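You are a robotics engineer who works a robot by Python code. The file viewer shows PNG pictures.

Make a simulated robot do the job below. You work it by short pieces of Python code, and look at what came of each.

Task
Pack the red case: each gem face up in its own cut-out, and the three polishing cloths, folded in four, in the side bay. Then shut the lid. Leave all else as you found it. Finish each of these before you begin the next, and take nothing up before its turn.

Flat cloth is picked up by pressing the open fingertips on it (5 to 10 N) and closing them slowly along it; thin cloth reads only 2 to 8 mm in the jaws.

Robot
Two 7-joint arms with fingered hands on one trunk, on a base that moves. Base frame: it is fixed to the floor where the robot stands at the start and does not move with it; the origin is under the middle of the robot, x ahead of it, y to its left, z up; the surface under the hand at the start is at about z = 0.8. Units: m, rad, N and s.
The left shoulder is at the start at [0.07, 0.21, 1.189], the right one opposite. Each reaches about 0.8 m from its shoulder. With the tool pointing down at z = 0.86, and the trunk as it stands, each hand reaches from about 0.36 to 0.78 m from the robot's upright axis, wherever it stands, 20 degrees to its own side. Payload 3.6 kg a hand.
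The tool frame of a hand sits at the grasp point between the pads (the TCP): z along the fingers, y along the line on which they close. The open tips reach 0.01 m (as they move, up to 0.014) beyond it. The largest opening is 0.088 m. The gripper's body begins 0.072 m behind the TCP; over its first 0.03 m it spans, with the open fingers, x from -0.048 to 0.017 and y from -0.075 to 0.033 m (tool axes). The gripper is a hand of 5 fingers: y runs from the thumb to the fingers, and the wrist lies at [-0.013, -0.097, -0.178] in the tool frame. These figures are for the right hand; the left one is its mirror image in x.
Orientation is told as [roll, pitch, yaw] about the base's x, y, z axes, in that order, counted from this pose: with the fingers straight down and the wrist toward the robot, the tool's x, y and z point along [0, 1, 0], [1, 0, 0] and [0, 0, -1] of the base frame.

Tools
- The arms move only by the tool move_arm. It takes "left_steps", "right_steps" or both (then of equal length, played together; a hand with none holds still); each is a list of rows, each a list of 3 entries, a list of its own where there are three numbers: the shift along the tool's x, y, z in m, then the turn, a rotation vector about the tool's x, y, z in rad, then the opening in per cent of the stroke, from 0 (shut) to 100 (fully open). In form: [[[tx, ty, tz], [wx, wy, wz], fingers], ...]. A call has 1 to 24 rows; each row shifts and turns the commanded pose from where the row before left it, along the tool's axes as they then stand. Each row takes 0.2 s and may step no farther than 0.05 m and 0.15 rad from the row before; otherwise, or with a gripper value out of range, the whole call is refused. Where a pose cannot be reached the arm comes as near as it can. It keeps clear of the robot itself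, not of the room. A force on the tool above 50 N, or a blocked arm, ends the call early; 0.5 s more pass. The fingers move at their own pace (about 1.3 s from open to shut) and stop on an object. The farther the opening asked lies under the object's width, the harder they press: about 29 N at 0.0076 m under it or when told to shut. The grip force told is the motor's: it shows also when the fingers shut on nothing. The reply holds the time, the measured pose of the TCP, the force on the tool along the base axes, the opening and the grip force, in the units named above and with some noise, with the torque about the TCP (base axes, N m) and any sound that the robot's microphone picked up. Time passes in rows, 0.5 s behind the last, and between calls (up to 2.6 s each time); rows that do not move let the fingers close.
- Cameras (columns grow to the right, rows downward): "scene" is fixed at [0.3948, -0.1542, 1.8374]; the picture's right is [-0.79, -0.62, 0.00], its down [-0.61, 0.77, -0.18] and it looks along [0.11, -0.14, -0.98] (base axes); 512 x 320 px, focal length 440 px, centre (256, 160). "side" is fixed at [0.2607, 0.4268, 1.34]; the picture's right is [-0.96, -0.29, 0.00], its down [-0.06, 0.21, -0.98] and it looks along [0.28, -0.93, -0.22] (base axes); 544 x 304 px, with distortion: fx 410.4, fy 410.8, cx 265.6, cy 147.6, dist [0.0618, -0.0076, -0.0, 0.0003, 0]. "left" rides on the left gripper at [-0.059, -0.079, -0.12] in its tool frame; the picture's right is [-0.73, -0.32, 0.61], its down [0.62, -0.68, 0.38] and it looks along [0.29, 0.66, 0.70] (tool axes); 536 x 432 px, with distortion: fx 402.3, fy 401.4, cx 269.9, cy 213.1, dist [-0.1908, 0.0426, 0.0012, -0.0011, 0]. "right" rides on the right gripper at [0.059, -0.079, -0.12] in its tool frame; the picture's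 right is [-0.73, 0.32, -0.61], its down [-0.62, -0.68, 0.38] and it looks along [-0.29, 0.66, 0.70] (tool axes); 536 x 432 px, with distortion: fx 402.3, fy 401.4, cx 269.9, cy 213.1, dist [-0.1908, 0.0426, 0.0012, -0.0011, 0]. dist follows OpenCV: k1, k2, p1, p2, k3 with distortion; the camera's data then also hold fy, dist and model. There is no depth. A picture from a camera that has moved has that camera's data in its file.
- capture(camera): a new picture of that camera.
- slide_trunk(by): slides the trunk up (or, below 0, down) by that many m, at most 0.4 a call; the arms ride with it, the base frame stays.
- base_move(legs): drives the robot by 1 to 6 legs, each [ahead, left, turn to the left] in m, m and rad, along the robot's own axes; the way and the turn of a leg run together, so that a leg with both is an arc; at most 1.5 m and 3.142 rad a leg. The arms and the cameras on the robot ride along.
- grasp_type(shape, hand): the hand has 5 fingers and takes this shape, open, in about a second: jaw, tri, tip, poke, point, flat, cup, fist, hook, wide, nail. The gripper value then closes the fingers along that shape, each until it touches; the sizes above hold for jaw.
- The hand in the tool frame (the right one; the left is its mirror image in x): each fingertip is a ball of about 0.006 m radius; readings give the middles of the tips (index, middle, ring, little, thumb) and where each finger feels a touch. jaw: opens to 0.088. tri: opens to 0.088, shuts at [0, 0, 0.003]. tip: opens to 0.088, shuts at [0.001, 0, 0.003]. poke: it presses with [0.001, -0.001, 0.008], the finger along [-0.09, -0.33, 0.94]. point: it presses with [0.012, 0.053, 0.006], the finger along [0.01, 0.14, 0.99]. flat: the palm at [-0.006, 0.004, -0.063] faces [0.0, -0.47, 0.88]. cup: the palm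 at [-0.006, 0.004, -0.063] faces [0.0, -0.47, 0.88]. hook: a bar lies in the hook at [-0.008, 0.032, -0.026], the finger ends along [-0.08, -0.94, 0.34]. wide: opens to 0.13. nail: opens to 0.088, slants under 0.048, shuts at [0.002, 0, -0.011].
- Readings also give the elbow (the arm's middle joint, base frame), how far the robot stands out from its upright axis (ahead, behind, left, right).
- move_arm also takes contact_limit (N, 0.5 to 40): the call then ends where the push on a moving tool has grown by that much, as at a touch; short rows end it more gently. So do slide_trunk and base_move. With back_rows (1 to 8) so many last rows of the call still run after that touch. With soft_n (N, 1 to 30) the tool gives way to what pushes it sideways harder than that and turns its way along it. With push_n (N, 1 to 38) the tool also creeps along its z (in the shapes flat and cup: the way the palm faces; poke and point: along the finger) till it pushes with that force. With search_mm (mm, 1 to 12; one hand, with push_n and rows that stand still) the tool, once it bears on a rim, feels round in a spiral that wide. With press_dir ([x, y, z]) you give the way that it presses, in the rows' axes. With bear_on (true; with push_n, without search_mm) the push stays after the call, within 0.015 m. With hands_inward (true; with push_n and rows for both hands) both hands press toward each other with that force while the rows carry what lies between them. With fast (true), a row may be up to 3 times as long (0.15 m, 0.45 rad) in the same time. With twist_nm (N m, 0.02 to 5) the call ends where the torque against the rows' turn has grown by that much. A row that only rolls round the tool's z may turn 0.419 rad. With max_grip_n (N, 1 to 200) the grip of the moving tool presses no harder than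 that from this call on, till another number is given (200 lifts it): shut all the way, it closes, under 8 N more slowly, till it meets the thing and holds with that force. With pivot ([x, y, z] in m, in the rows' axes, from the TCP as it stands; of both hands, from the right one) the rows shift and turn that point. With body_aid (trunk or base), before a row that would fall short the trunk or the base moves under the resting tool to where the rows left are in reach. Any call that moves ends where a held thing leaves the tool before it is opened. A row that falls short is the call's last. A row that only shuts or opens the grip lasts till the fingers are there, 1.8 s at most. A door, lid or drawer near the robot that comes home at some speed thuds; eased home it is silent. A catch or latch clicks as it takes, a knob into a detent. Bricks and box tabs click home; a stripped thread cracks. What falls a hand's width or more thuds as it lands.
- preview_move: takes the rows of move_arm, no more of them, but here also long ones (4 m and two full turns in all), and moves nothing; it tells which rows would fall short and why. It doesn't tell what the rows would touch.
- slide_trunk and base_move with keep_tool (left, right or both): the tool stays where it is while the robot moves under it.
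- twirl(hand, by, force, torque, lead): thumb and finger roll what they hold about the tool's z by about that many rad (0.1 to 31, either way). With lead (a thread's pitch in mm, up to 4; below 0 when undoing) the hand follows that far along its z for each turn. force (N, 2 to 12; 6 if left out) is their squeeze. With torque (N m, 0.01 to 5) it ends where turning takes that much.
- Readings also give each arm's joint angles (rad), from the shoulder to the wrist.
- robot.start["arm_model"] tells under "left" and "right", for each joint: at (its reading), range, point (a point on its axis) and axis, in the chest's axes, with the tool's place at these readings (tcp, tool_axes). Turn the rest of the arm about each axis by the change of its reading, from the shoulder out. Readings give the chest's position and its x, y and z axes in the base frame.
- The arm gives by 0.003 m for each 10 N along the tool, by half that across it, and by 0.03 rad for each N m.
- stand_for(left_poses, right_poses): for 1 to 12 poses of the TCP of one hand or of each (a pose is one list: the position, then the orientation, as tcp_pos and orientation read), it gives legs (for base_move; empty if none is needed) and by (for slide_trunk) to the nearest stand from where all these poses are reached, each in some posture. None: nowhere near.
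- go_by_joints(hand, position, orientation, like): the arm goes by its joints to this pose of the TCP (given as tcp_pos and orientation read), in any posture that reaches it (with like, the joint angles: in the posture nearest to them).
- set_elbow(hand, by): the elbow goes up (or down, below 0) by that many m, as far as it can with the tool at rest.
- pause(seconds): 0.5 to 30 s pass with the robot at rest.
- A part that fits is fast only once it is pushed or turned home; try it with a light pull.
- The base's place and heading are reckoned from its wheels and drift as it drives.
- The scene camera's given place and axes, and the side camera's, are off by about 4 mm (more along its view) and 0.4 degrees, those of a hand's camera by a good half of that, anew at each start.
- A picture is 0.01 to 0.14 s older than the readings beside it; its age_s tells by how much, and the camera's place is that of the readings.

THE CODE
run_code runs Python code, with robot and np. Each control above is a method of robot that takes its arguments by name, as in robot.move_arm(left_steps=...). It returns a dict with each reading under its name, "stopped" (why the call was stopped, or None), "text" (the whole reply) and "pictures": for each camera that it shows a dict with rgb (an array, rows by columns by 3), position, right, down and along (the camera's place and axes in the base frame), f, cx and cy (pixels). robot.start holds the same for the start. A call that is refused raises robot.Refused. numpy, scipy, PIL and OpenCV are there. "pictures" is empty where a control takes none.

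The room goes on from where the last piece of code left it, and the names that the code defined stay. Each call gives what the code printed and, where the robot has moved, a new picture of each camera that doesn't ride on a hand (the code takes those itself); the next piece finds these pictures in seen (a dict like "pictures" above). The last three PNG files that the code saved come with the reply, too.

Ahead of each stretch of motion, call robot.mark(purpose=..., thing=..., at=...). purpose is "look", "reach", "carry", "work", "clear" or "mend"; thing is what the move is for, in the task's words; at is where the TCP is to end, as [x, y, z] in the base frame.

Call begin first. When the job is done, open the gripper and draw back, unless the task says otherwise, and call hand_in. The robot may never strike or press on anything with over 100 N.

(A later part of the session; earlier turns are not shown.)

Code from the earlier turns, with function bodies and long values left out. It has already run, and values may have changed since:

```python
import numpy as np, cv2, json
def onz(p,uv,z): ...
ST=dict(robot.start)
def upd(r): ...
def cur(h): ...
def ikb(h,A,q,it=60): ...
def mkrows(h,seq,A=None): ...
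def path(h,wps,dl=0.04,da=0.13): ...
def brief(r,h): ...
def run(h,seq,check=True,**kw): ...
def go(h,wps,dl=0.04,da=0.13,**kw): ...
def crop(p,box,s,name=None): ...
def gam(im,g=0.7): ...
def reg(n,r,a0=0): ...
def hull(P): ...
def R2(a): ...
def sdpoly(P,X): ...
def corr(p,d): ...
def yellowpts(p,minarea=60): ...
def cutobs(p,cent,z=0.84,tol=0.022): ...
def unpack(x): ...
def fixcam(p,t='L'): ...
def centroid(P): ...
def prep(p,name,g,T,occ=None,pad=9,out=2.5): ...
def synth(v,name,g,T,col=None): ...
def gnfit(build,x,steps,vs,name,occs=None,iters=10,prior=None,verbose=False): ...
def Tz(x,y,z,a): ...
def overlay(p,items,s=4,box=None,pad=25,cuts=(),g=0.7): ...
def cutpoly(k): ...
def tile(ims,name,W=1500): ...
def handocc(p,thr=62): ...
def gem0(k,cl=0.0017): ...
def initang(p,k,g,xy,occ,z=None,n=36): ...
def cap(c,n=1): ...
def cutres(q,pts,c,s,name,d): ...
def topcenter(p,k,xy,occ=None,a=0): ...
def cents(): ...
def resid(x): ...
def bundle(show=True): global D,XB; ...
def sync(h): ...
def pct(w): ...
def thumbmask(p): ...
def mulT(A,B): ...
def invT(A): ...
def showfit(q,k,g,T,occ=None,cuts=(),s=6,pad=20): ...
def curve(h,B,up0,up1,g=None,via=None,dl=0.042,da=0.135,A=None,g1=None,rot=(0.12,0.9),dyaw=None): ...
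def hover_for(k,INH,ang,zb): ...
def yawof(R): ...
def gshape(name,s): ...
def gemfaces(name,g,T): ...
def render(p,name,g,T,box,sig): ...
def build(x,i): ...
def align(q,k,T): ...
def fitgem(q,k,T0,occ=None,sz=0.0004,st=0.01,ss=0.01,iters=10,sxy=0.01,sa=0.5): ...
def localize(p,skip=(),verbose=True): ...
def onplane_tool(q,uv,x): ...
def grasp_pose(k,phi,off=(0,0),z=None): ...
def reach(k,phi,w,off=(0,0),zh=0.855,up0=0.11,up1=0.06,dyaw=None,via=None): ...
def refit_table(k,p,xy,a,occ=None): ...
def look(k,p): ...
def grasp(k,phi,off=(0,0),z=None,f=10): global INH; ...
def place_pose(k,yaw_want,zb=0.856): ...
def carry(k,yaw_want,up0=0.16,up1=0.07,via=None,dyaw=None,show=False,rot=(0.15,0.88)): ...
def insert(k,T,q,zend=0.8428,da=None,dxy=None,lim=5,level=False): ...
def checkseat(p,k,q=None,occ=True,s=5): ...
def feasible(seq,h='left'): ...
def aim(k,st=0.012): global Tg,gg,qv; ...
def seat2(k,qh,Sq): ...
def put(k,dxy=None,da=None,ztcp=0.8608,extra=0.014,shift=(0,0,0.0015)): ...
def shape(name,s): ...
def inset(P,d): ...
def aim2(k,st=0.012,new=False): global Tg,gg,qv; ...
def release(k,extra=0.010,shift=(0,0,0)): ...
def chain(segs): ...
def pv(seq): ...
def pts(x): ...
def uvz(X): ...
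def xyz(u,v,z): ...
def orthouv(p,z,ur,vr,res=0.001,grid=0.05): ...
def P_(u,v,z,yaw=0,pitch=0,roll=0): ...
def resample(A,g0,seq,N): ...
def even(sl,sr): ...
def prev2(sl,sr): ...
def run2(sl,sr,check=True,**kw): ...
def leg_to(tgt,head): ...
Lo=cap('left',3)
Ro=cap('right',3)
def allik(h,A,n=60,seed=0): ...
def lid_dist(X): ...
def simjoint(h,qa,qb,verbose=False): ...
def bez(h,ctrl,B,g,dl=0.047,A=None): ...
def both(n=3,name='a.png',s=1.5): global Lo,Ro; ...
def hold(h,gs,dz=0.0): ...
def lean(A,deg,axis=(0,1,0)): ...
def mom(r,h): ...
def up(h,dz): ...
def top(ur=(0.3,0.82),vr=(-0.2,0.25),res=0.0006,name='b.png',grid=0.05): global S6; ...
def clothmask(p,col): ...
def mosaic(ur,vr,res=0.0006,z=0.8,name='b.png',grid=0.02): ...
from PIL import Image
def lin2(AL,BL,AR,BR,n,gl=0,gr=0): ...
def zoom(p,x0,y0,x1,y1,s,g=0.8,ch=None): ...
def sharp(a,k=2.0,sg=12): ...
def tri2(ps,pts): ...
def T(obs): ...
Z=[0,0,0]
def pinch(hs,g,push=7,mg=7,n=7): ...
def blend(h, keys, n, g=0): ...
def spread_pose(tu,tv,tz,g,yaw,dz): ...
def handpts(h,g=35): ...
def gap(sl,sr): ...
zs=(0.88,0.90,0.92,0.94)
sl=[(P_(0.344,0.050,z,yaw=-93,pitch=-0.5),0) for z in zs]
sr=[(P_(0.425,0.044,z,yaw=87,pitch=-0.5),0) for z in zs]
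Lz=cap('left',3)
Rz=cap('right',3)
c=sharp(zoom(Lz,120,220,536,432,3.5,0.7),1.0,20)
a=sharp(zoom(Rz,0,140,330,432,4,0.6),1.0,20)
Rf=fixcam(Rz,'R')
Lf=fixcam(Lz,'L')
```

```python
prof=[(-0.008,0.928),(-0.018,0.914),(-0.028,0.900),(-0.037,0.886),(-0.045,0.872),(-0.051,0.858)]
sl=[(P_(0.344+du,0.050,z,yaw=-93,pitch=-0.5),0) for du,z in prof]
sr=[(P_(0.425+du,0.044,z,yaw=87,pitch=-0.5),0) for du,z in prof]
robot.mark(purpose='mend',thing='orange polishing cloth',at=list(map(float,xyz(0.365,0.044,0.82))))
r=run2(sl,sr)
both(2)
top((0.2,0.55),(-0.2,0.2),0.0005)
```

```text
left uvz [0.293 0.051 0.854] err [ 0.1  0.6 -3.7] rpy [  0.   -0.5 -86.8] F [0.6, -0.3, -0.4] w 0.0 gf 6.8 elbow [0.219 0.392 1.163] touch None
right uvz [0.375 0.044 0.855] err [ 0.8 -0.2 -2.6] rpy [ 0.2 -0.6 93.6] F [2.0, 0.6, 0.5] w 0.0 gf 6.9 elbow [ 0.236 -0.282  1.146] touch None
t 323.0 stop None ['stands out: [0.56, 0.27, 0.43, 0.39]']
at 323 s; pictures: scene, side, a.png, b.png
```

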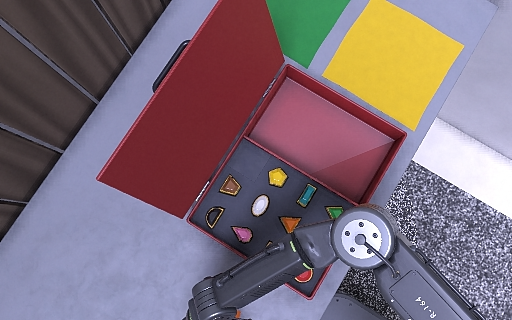

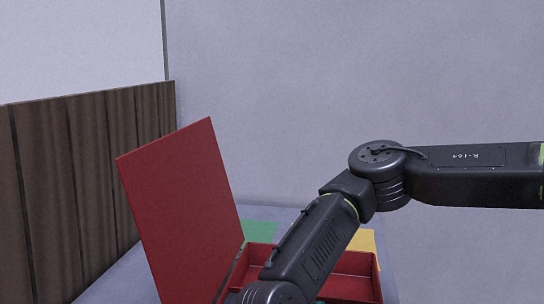

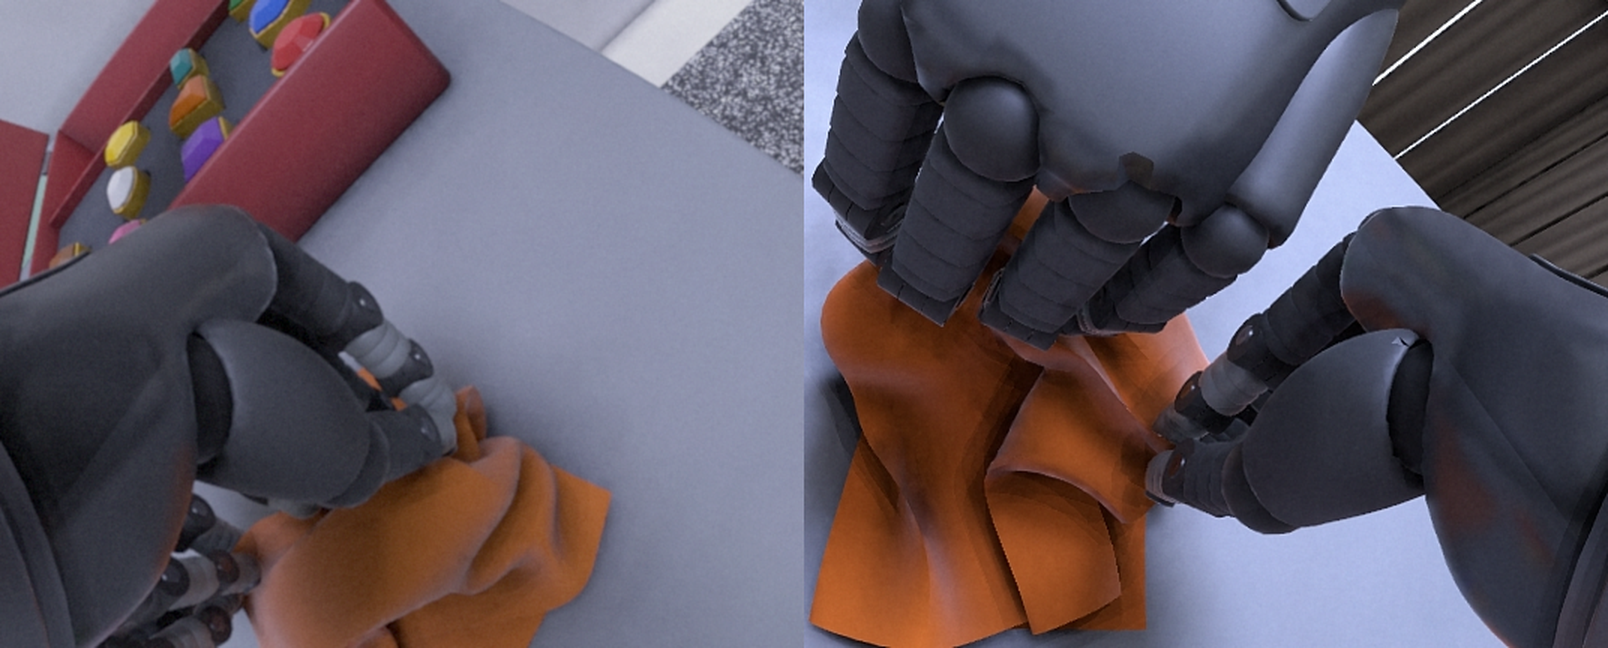

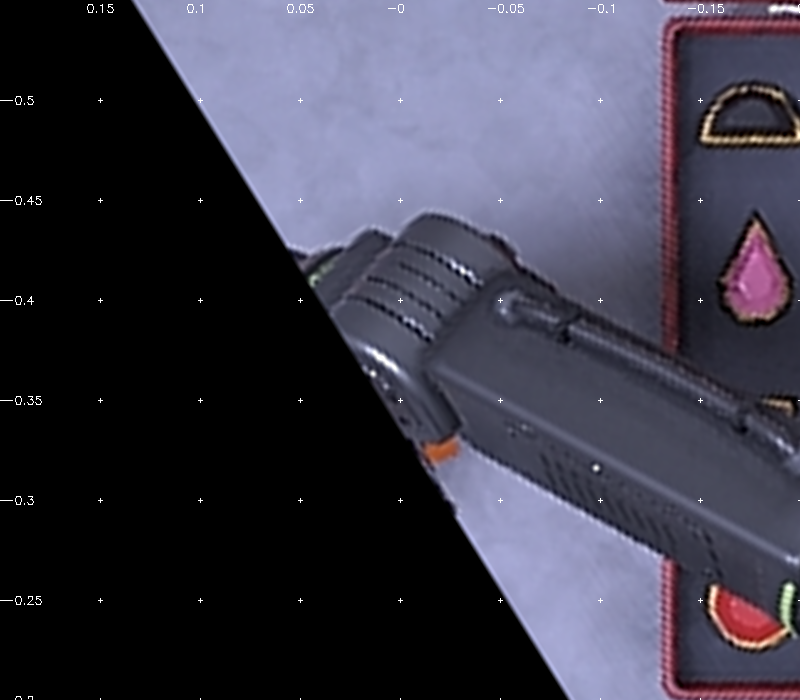

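```python
def uvp(p,xy,z=0.801): return uvz(np.ravel(onz(p,xy,z)))
print('bottom right corner',uvp(Ro,((1145-804)/1.5,630/1.5)),'edge pts',uvp(Ro,((1145-804)/1.5,530/1.5)),uvp(Ro,((1065-804)/1.5,630/1.5)))
print('top right corner',uvp(Ro,((1035-804)/1.5,632/1.5),0.806))
print('left corner',uvp(Lo,(610/1.5,492/1.5)),uvp(Lo,(555/1.5,467/1.5)),uvp(Lo,(598/1.5,560/1.5)))
mosaic((0.2,0.46),(-0.08,0.2),0.0004,z=0.801)
```

```text
bottom right corner [0.411 0.007 0.801] edge pts [0.398 0.036 0.801] [ 0.386 -0.003  0.801]
top right corner [ 0.376 -0.008  0.806]
left corner [0.272 0.074 0.801] [0.282 0.057 0.801] [0.286 0.088 0.801]
at 323 s; pictures: b.png
```

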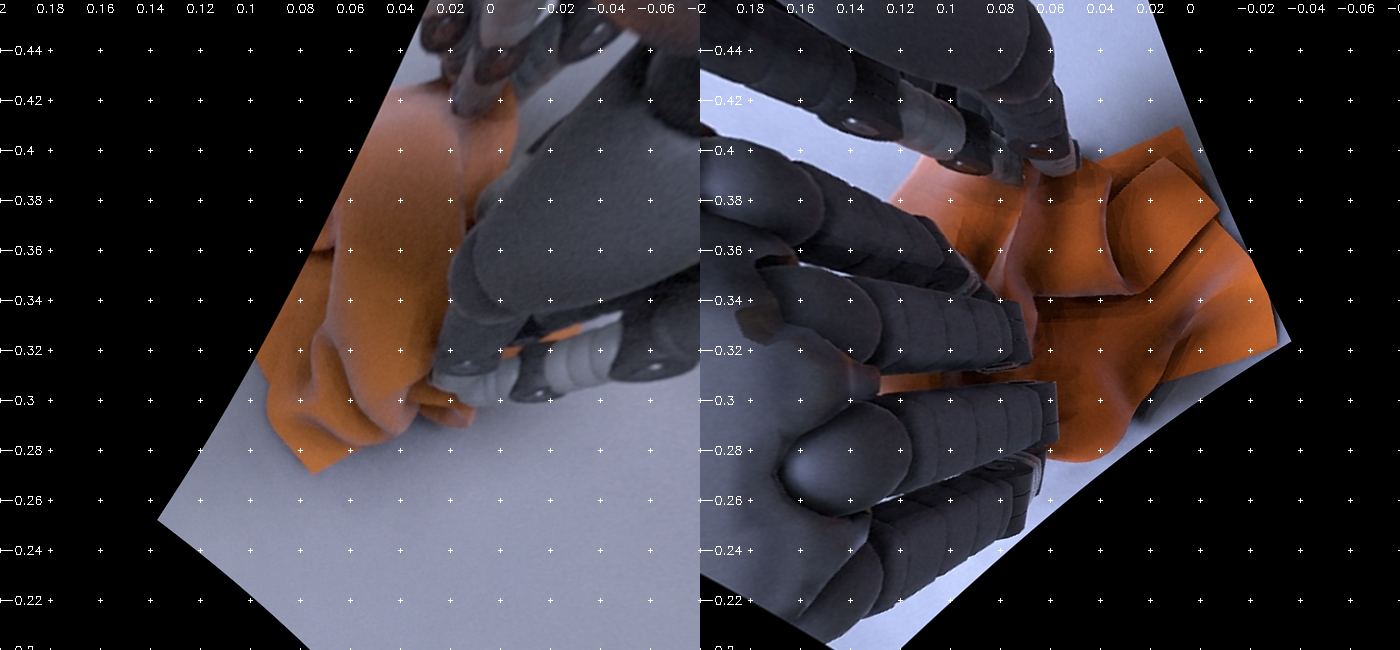

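```python
sync('left');sync('right')
l0=uvz(cur('left')[0]); r0=uvz(cur('right')[0])
sl=[(cur('left'),40)]*2+blend('left',[(0,*l0,-93,-0.5),(0.15,0.29,0.07,0.895,-93,-0.5),(0.55,0.295,0.23,0.91,-82,-0.5),(1,0.32,0.37,0.91,-70,-0.5)],14,40)
sr=[(cur('right'),0)]*5+blend('right',[(0,*r0,87,-0.5),(0.4,0.405,0.075,0.97,82,-0.5),(1,0.42,0.225,1.105,70,-5)],11,0)
print(gap(sl,sr)); print(prev2(sl,sr))
```

```text
[0.015 0.015 0.017 0.018 0.02  0.027 0.038 0.056 0.075 0.091 0.104 0.117 0.125 0.13  0.134 0.137]
['every row is in reach']
at 323 s; pictures: scene, side
```

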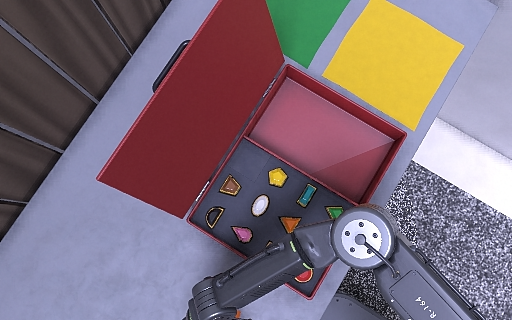

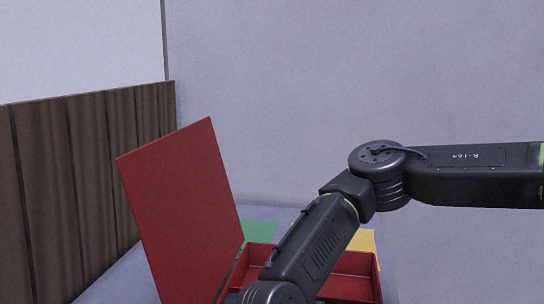

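```python
robot.mark(purpose='mend',thing='orange polishing cloth',at=list(map(float,sr[-1][0][0])))
r=run2(sl,sr)
both(2)
```

```text
left uvz [0.318 0.37  0.91 ] err [-1.9 -0.4  0.5] rpy [ -0.4  -0.3 -63.4] F [0.0, -0.3, -0.8] w 0.0353 gf 0.0 elbow [0.028 0.541 1.18 ] touch None
right uvz [0.42  0.226 1.105] err [-0.4  1.2 -0.4] rpy [ 0.  -5.1 76.1] F [1.6, 0.5, 0.2] w 0.0 gf 7.1 elbow [ 0.241 -0.137  1.274] touch None
t 328.1 stop None ['stands out: [0.59, 0.27, 0.57, 0.27]']
at 330 s; pictures: scene, side, a.png
```

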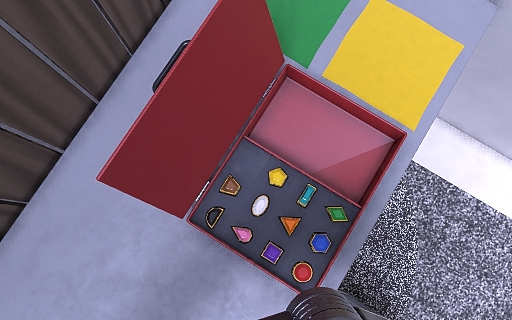

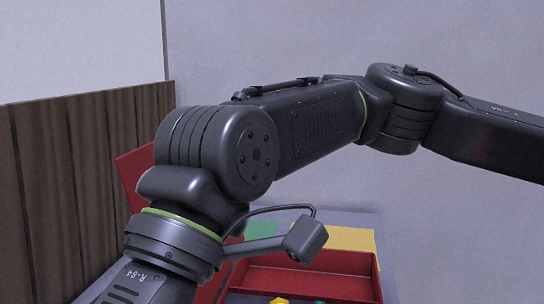

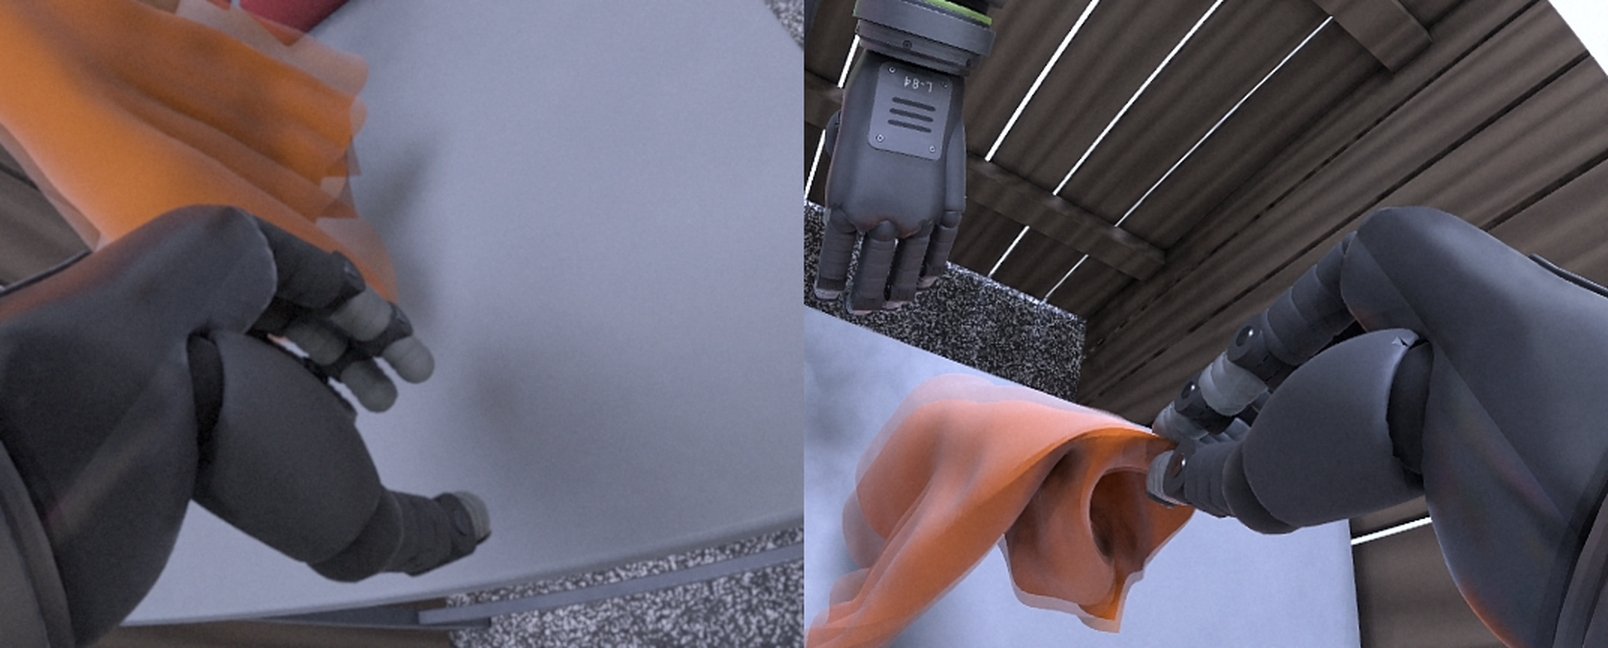

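```python
for i in range(3): both(1)
print(uvp(Ro,((1000-804)/1.5,385/1.5),0.7995),uvp(Ro,((1080-804)/1.5,400/1.5),0.0),uvp(Ro,((1085-804)/1.5,320/1.5),0.0),uvp(Ro,((950-804)/1.5,265/1.5),0.0))
```

```text
[0.464 0.383 0.799] [0.921 0.837 0.   ] [0.905 1.07  0.   ] [0.53  1.065 0.   ]
at 334 s; pictures: a.png
```

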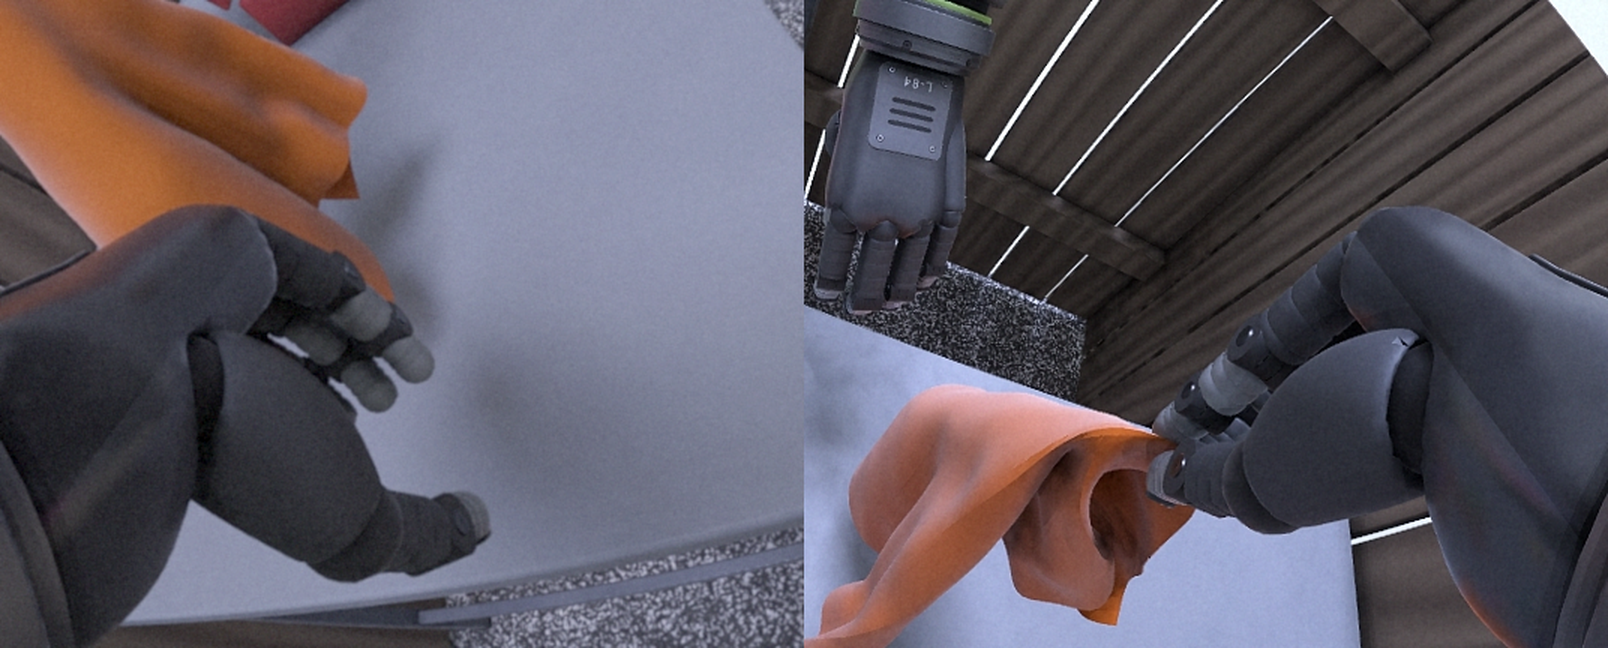

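```python
sync('right'); r0=uvz(cur('right')[0])
sr=blend('right',[(0,*r0,70,-5),(0.28,0.42,0.212,1.092,28,-5),(0.42,0.42,0.172,1.055,12,-4),(0.75,0.42,0.04,0.925,6,-2),(0.9,0.42,-0.025,0.868,5,-1),(1,0.42,-0.068,0.845,5,-0.5)],22,0)
print(prev2([(cur('left'),40)]*len(sr),sr))
robot.mark(purpose='mend',thing='orange polishing cloth',at=list(map(float,sr[-1][0][0])))
r=run('right',sr)
both(2)
mosaic((0.26,0.58),(-0.1,0.3),0.0005,z=0.803)
```

```text
['every row is in reach']
right t 339.4 pos [ 0.426 -0.022  0.846] rpy [-0.1 -0.7 11.8] err mm [ 1.  -0.8  0.5] deg [-0.1 -0.2  0.4] F [0.6, -0.3, 0.7] w 0.0 gf 6.6 stop None
    ["right joints allow a turn about the tool's z of: [1.745, -0.698]"]
at 339 s; pictures: scene, side, a.png, b.png
```

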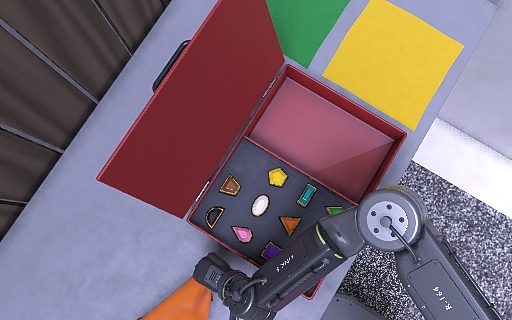

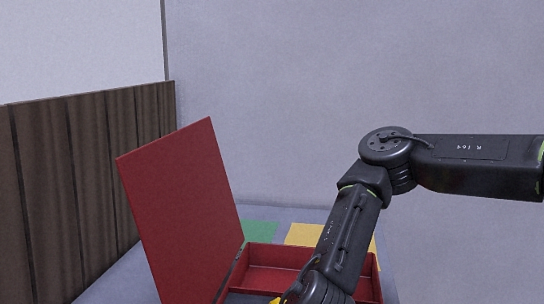

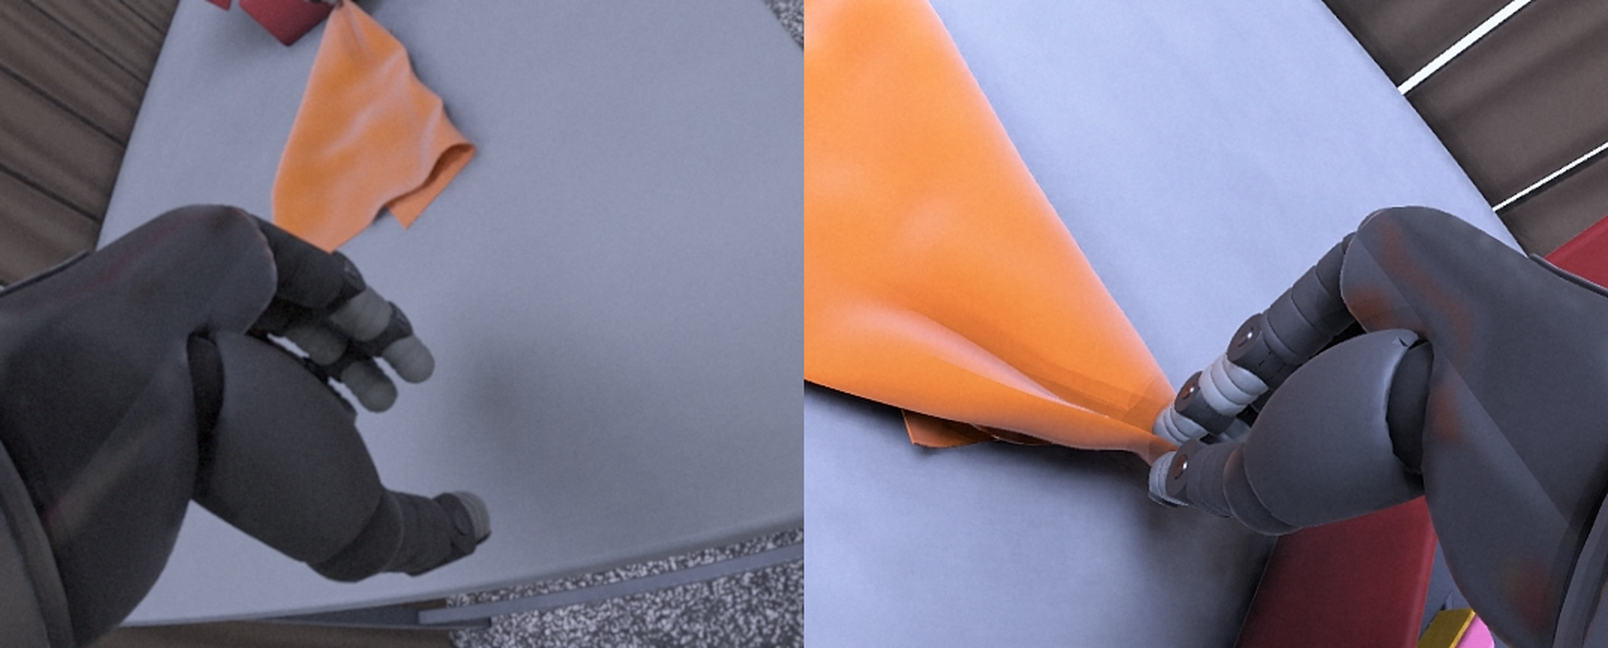

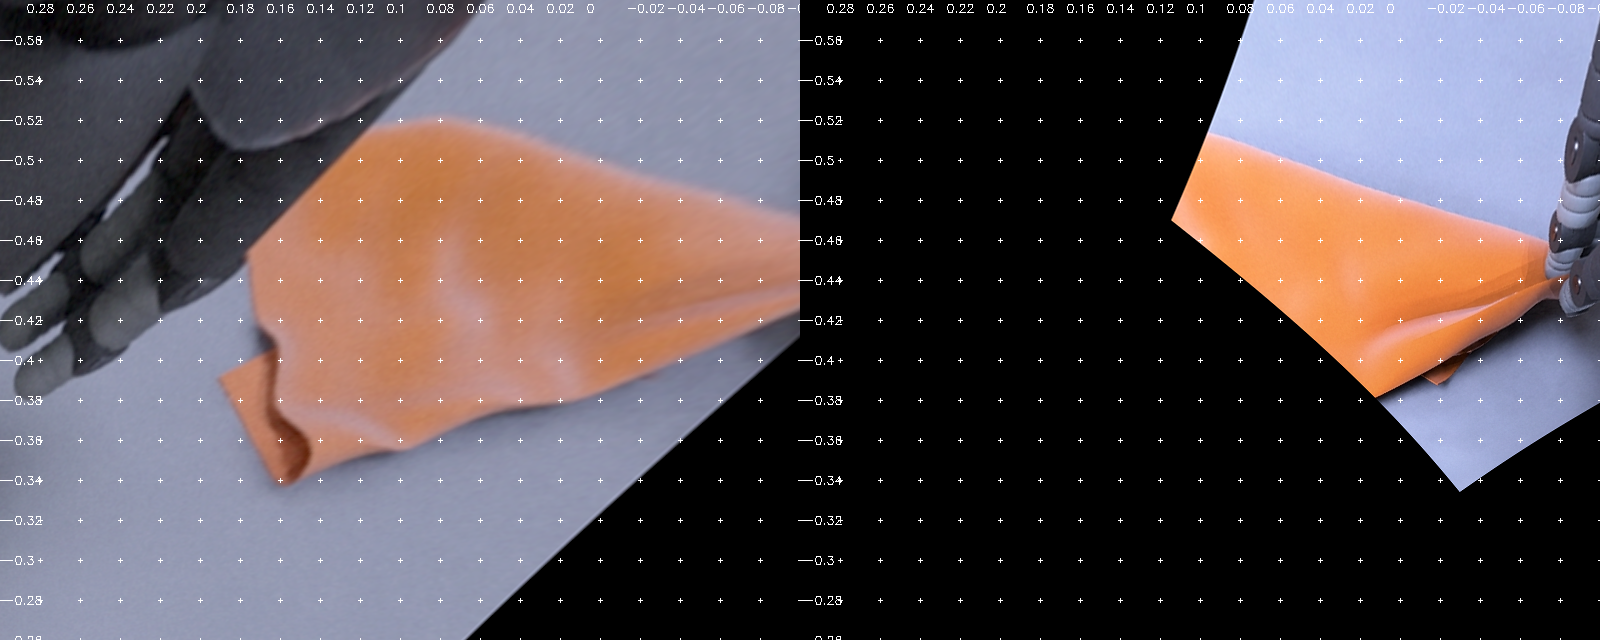

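```python
sync('left'); l0=uvz(cur('left')[0])
sl=blend('left',[(0,*l0,-70,-0.5),(0.5,0.385,0.295,0.905,-45,-2),(1,0.425,0.225,0.885,-18,-3)],10,40)
print(gap(sl,[(cur('right'),0)]*len(sl)))
robot.mark(purpose='mend',thing='orange polishing cloth',at=list(map(float,xyz(0.41,0.155,0.81))))
r=run('left',sl)
both(3)
mosaic((0.28,0.58),(-0.04,0.26),0.0004,z=0.803)
```

```text
[0.299 0.286 0.274 0.263 0.254 0.247 0.24  0.218 0.193 0.169]
left t 342.7 pos [0.398 0.271 0.885] rpy [  0.1  -3.4 -11.5] err mm [0.3 0.4 0.4] deg [ 0.  -0.4  0.1] F [0.0, -0.7, -0.7] w 0.0353 gf 0.0 stop None
    ["left joints allow a turn about the tool's z of: [0.349, -2.269]"]
at 343 s; pictures: scene, side, a.png, b.png
```

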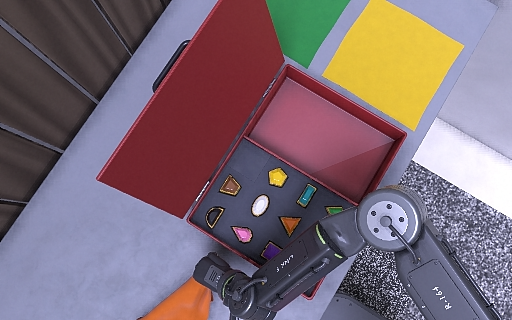

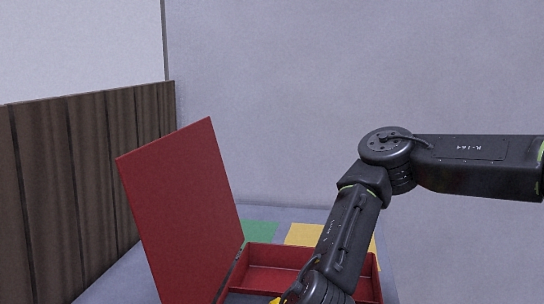

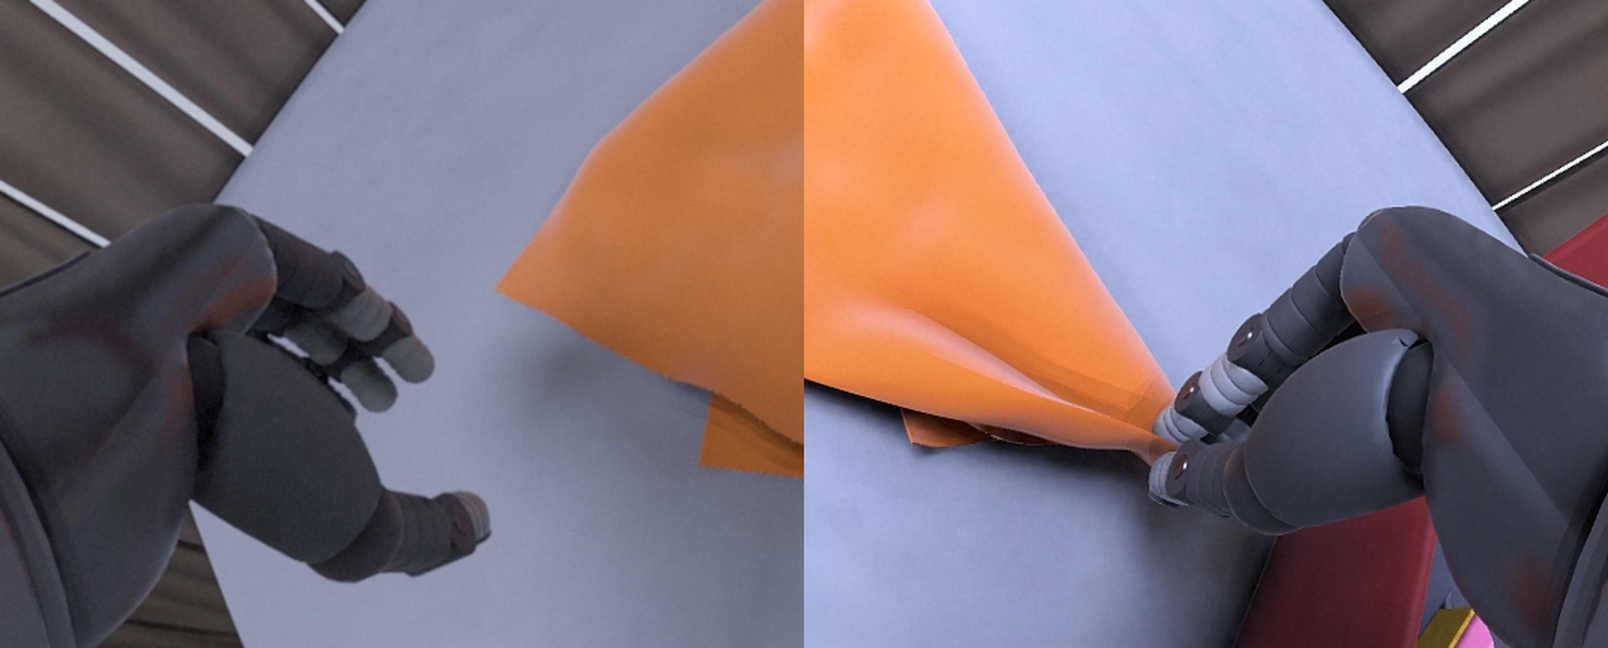

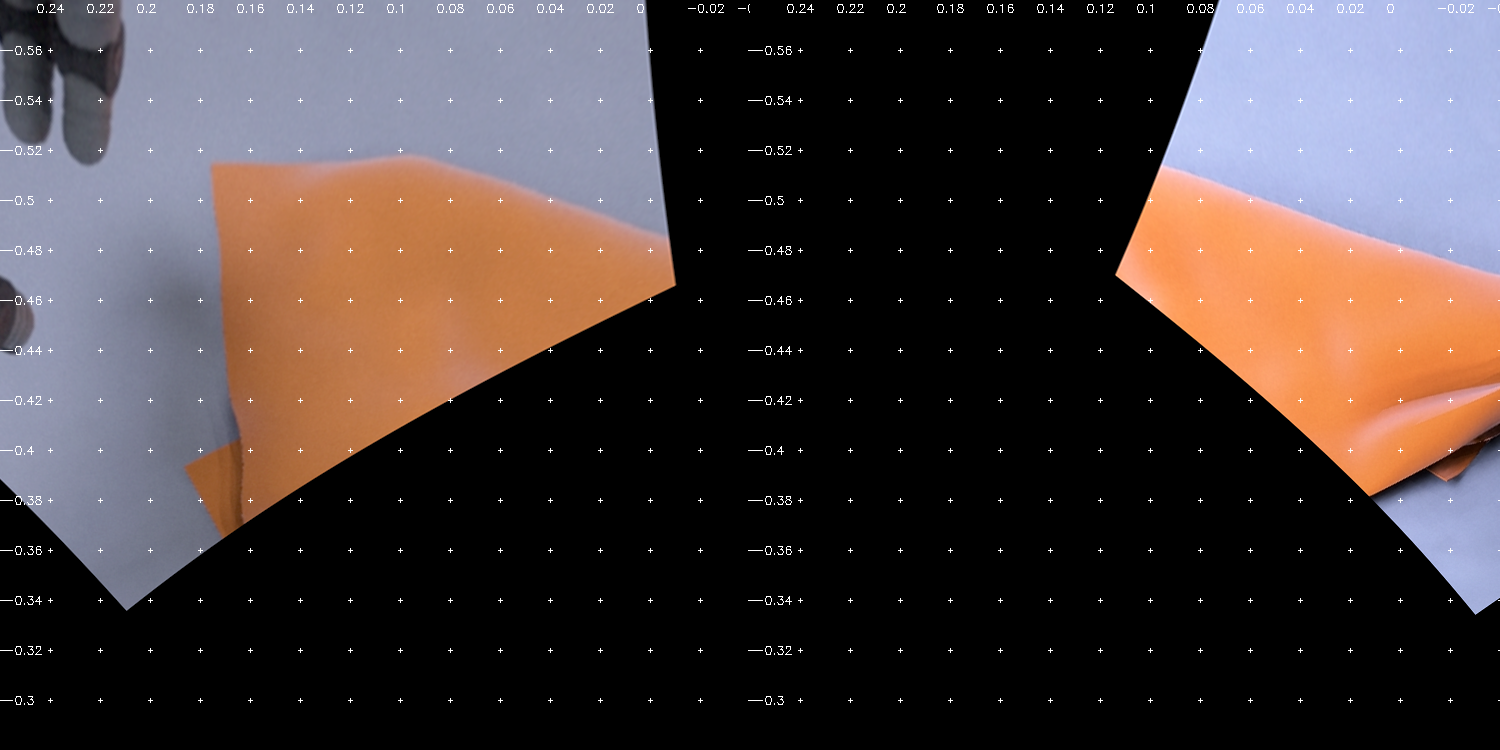

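```python
H=spread_pose(0.3865,0.1765,0.811,35,-10,0.006)
seq=curve('left',H,0.0,0.04,g=35,dl=0.03)
robot.mark(purpose='mend',thing='orange polishing cloth (turned-under corner)',at=list(map(float,xyz(0.32,0.18,0.81))))
r=run('left',seq)
r0=robot.pause(seconds=0.5); upd(r0)
f0=np.array(r0['left_force']); m0=np.array(r0['left_moment'])
r=robot.move_arm(left_steps=[[Z,Z,35]]*5,push_n=4); upd(r); sync('left')
A=cur('left'); tips=np.array(r['left_fingertips'])
print(r['stopped'],'dF',np.array(r['left_force'])-f0,'dM tool',A[1].T@(np.array(r['left_moment'])-m0),'tips z',(tips@A[1].T+np.array(r['left_tcp_pos']))[:,2],'thumb',uvz(A[1]@tips[4]+np.array(r['left_tcp_pos'])))
both(1)
```

```text
left t 344.2 pos [0.385 0.218 0.817] rpy [ 0.2 -9.5 -3.7] err mm [-0.3  0.6 -0.1] deg [ 0.2 -0.3 -0.1] F [-0.2, -0.6, 0.1] w 0.0313 gf 0.0 stop None
    ["left joints allow a turn about the tool's z of: [1.047, -1.745]"]
None dF [-0.2  0.   5.4] dM tool [ 0.153  0.041 -0.003] tips z [0.815 0.814 0.818 0.828 0.809] thumb [0.387 0.178 0.809]
at 346 s; pictures: scene, side, a.png
```

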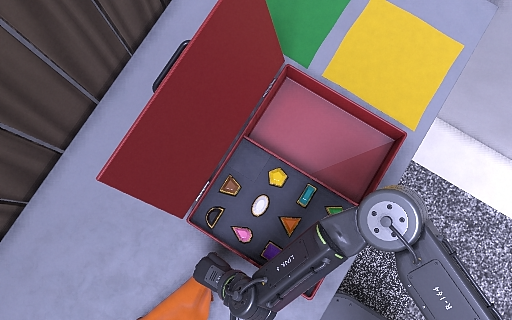

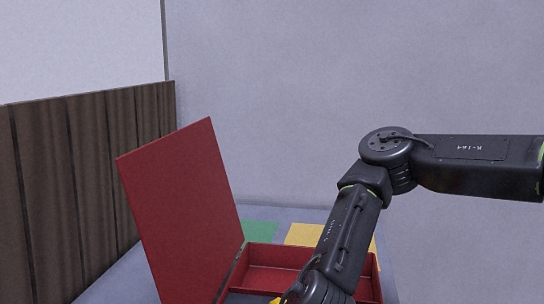

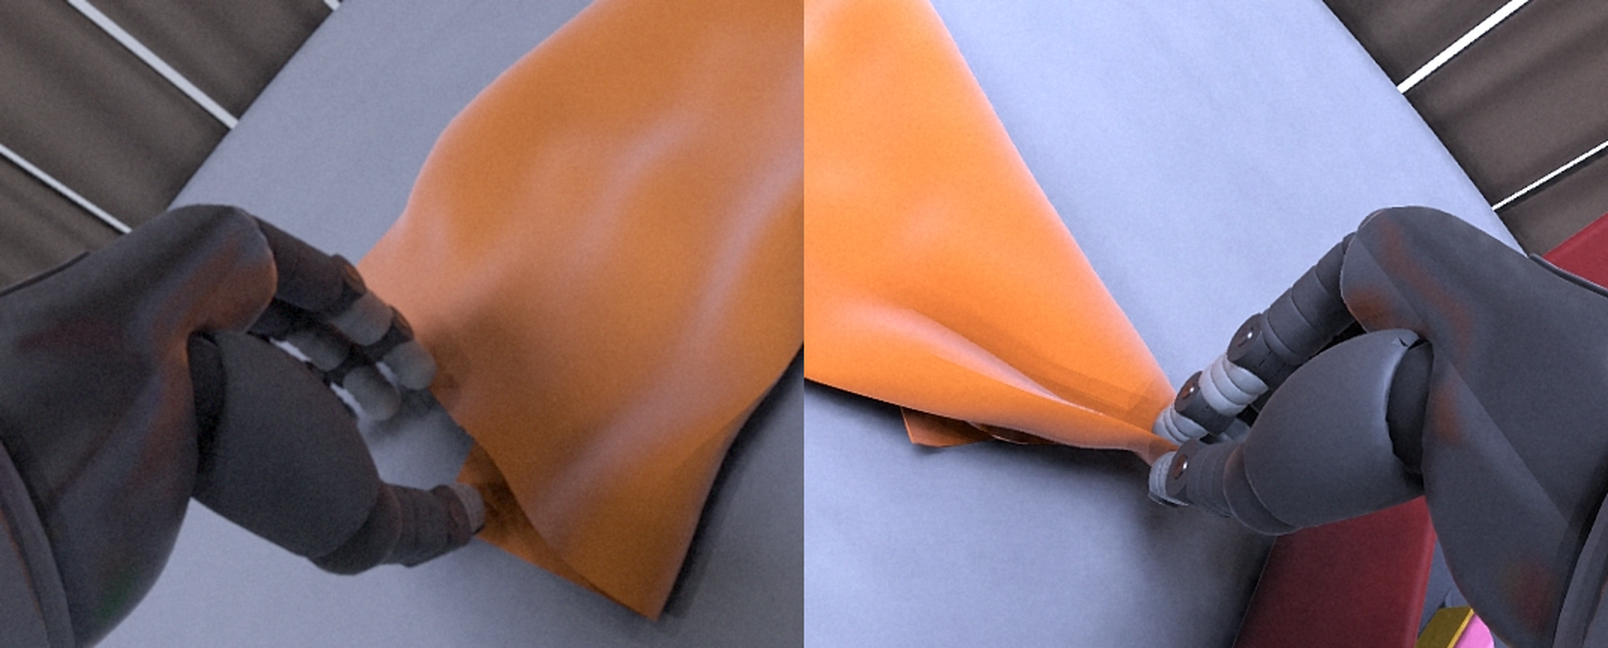

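```python
def dragrows(h,duv,g):
    A=cur(h); rows=[]
    for du,dv in duv:
        d=np.array(xyz(du,dv,0))
        rows.append([list(map(float,A[1].T@d)),Z,g])
    return rows
pts=np.array([(0.387,0.178),(0.378,0.187),(0.366,0.195),(0.352,0.199),(0.337,0.199),(0.322,0.196),(0.308,0.191)])
r=robot.move_arm(left_steps=dragrows('left',np.diff(pts,axis=0),35),push_n=3); upd(r); sync('left')
print(r['stopped'],uvz(r['left_tcp_pos']),r['left_force'])
both(2)
mosaic((0.26,0.56),(-0.04,0.26),0.0004,z=0.803)
```

```text
None [0.332 0.186 0.813] [3.9, -1.3, 13.5]
at 348 s; pictures: scene, side, a.png, b.png
```

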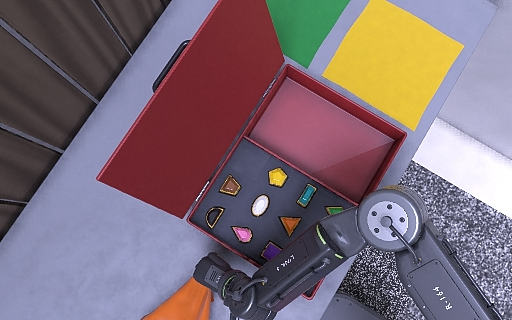

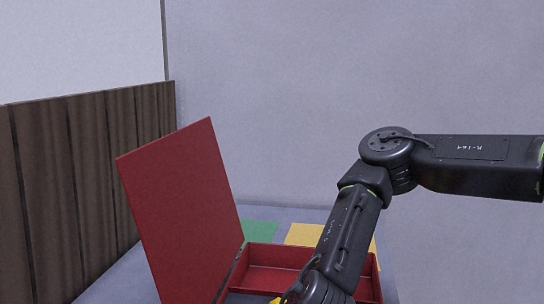

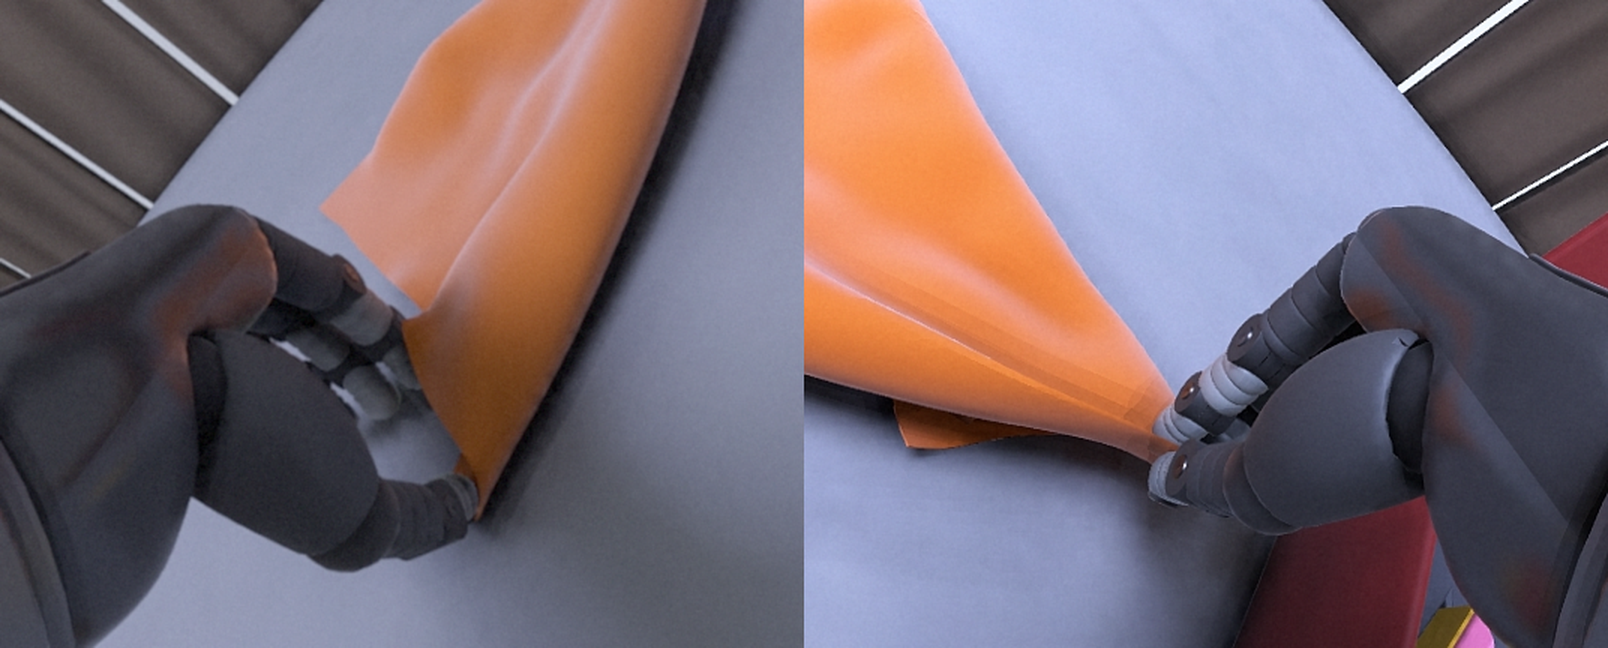

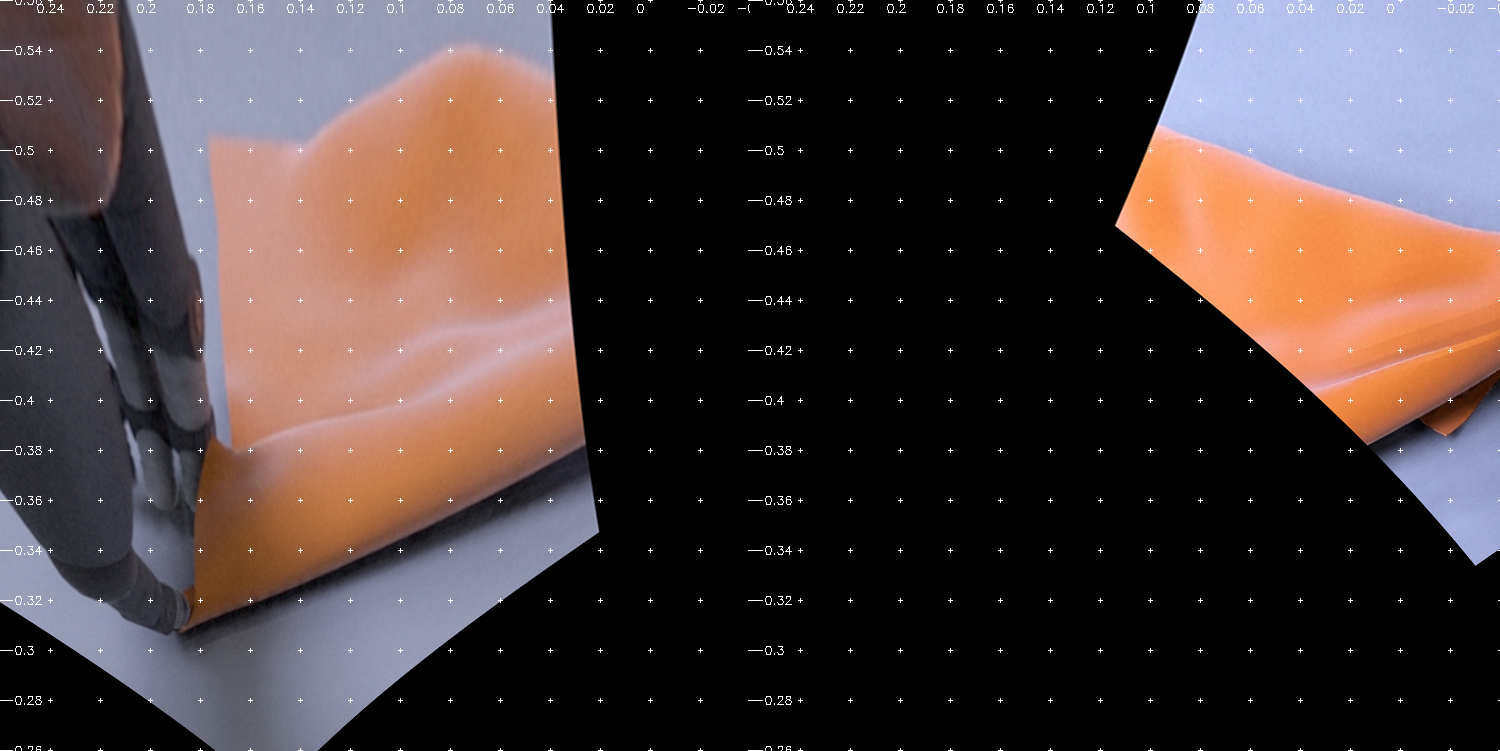

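```python
r=robot.move_arm(left_steps=dragrows('left',[(-0.008,-0.004)]*3,35),push_n=3); upd(r); sync('left')
print(r['stopped'],uvz(r['left_tcp_pos']),r['left_force'])
B=P_(0.375,0.157,0.842,yaw=2,pitch=-1)
seq=curve('left',B,0.035,0.02,g=50,dl=0.025)
print([np.round(uvz(s[0][0]),3) for s in seq])
r=run('left',seq)
both(2)
mosaic((0.26,0.56),(-0.04,0.26),0.0004,z=0.802)
```

```text
None [0.306 0.174 0.813] [2.3, -1.2, 7.5]
[array([0.308, 0.173, 0.824]), array([0.317, 0.171, 0.836]), array([0.335, 0.167, 0.846]), array([0.354, 0.162, 0.851]), array([0.369, 0.158, 0.85 ]), array([0.375, 0.157, 0.842])]
left t 351.6 pos [0.354 0.198 0.839] rpy [ 0.  -0.9  8.5] err mm [-0.9  0.5 -2.9] deg [-0.   0.1  0.1] F [-0.2, -1.7, -0.4] w 0.0443 gf 0.1 stop None
    ["left joints allow a turn about the tool's z of: [1.047, -1.92]"]
at 352 s; pictures: scene, side, a.png, b.png
```

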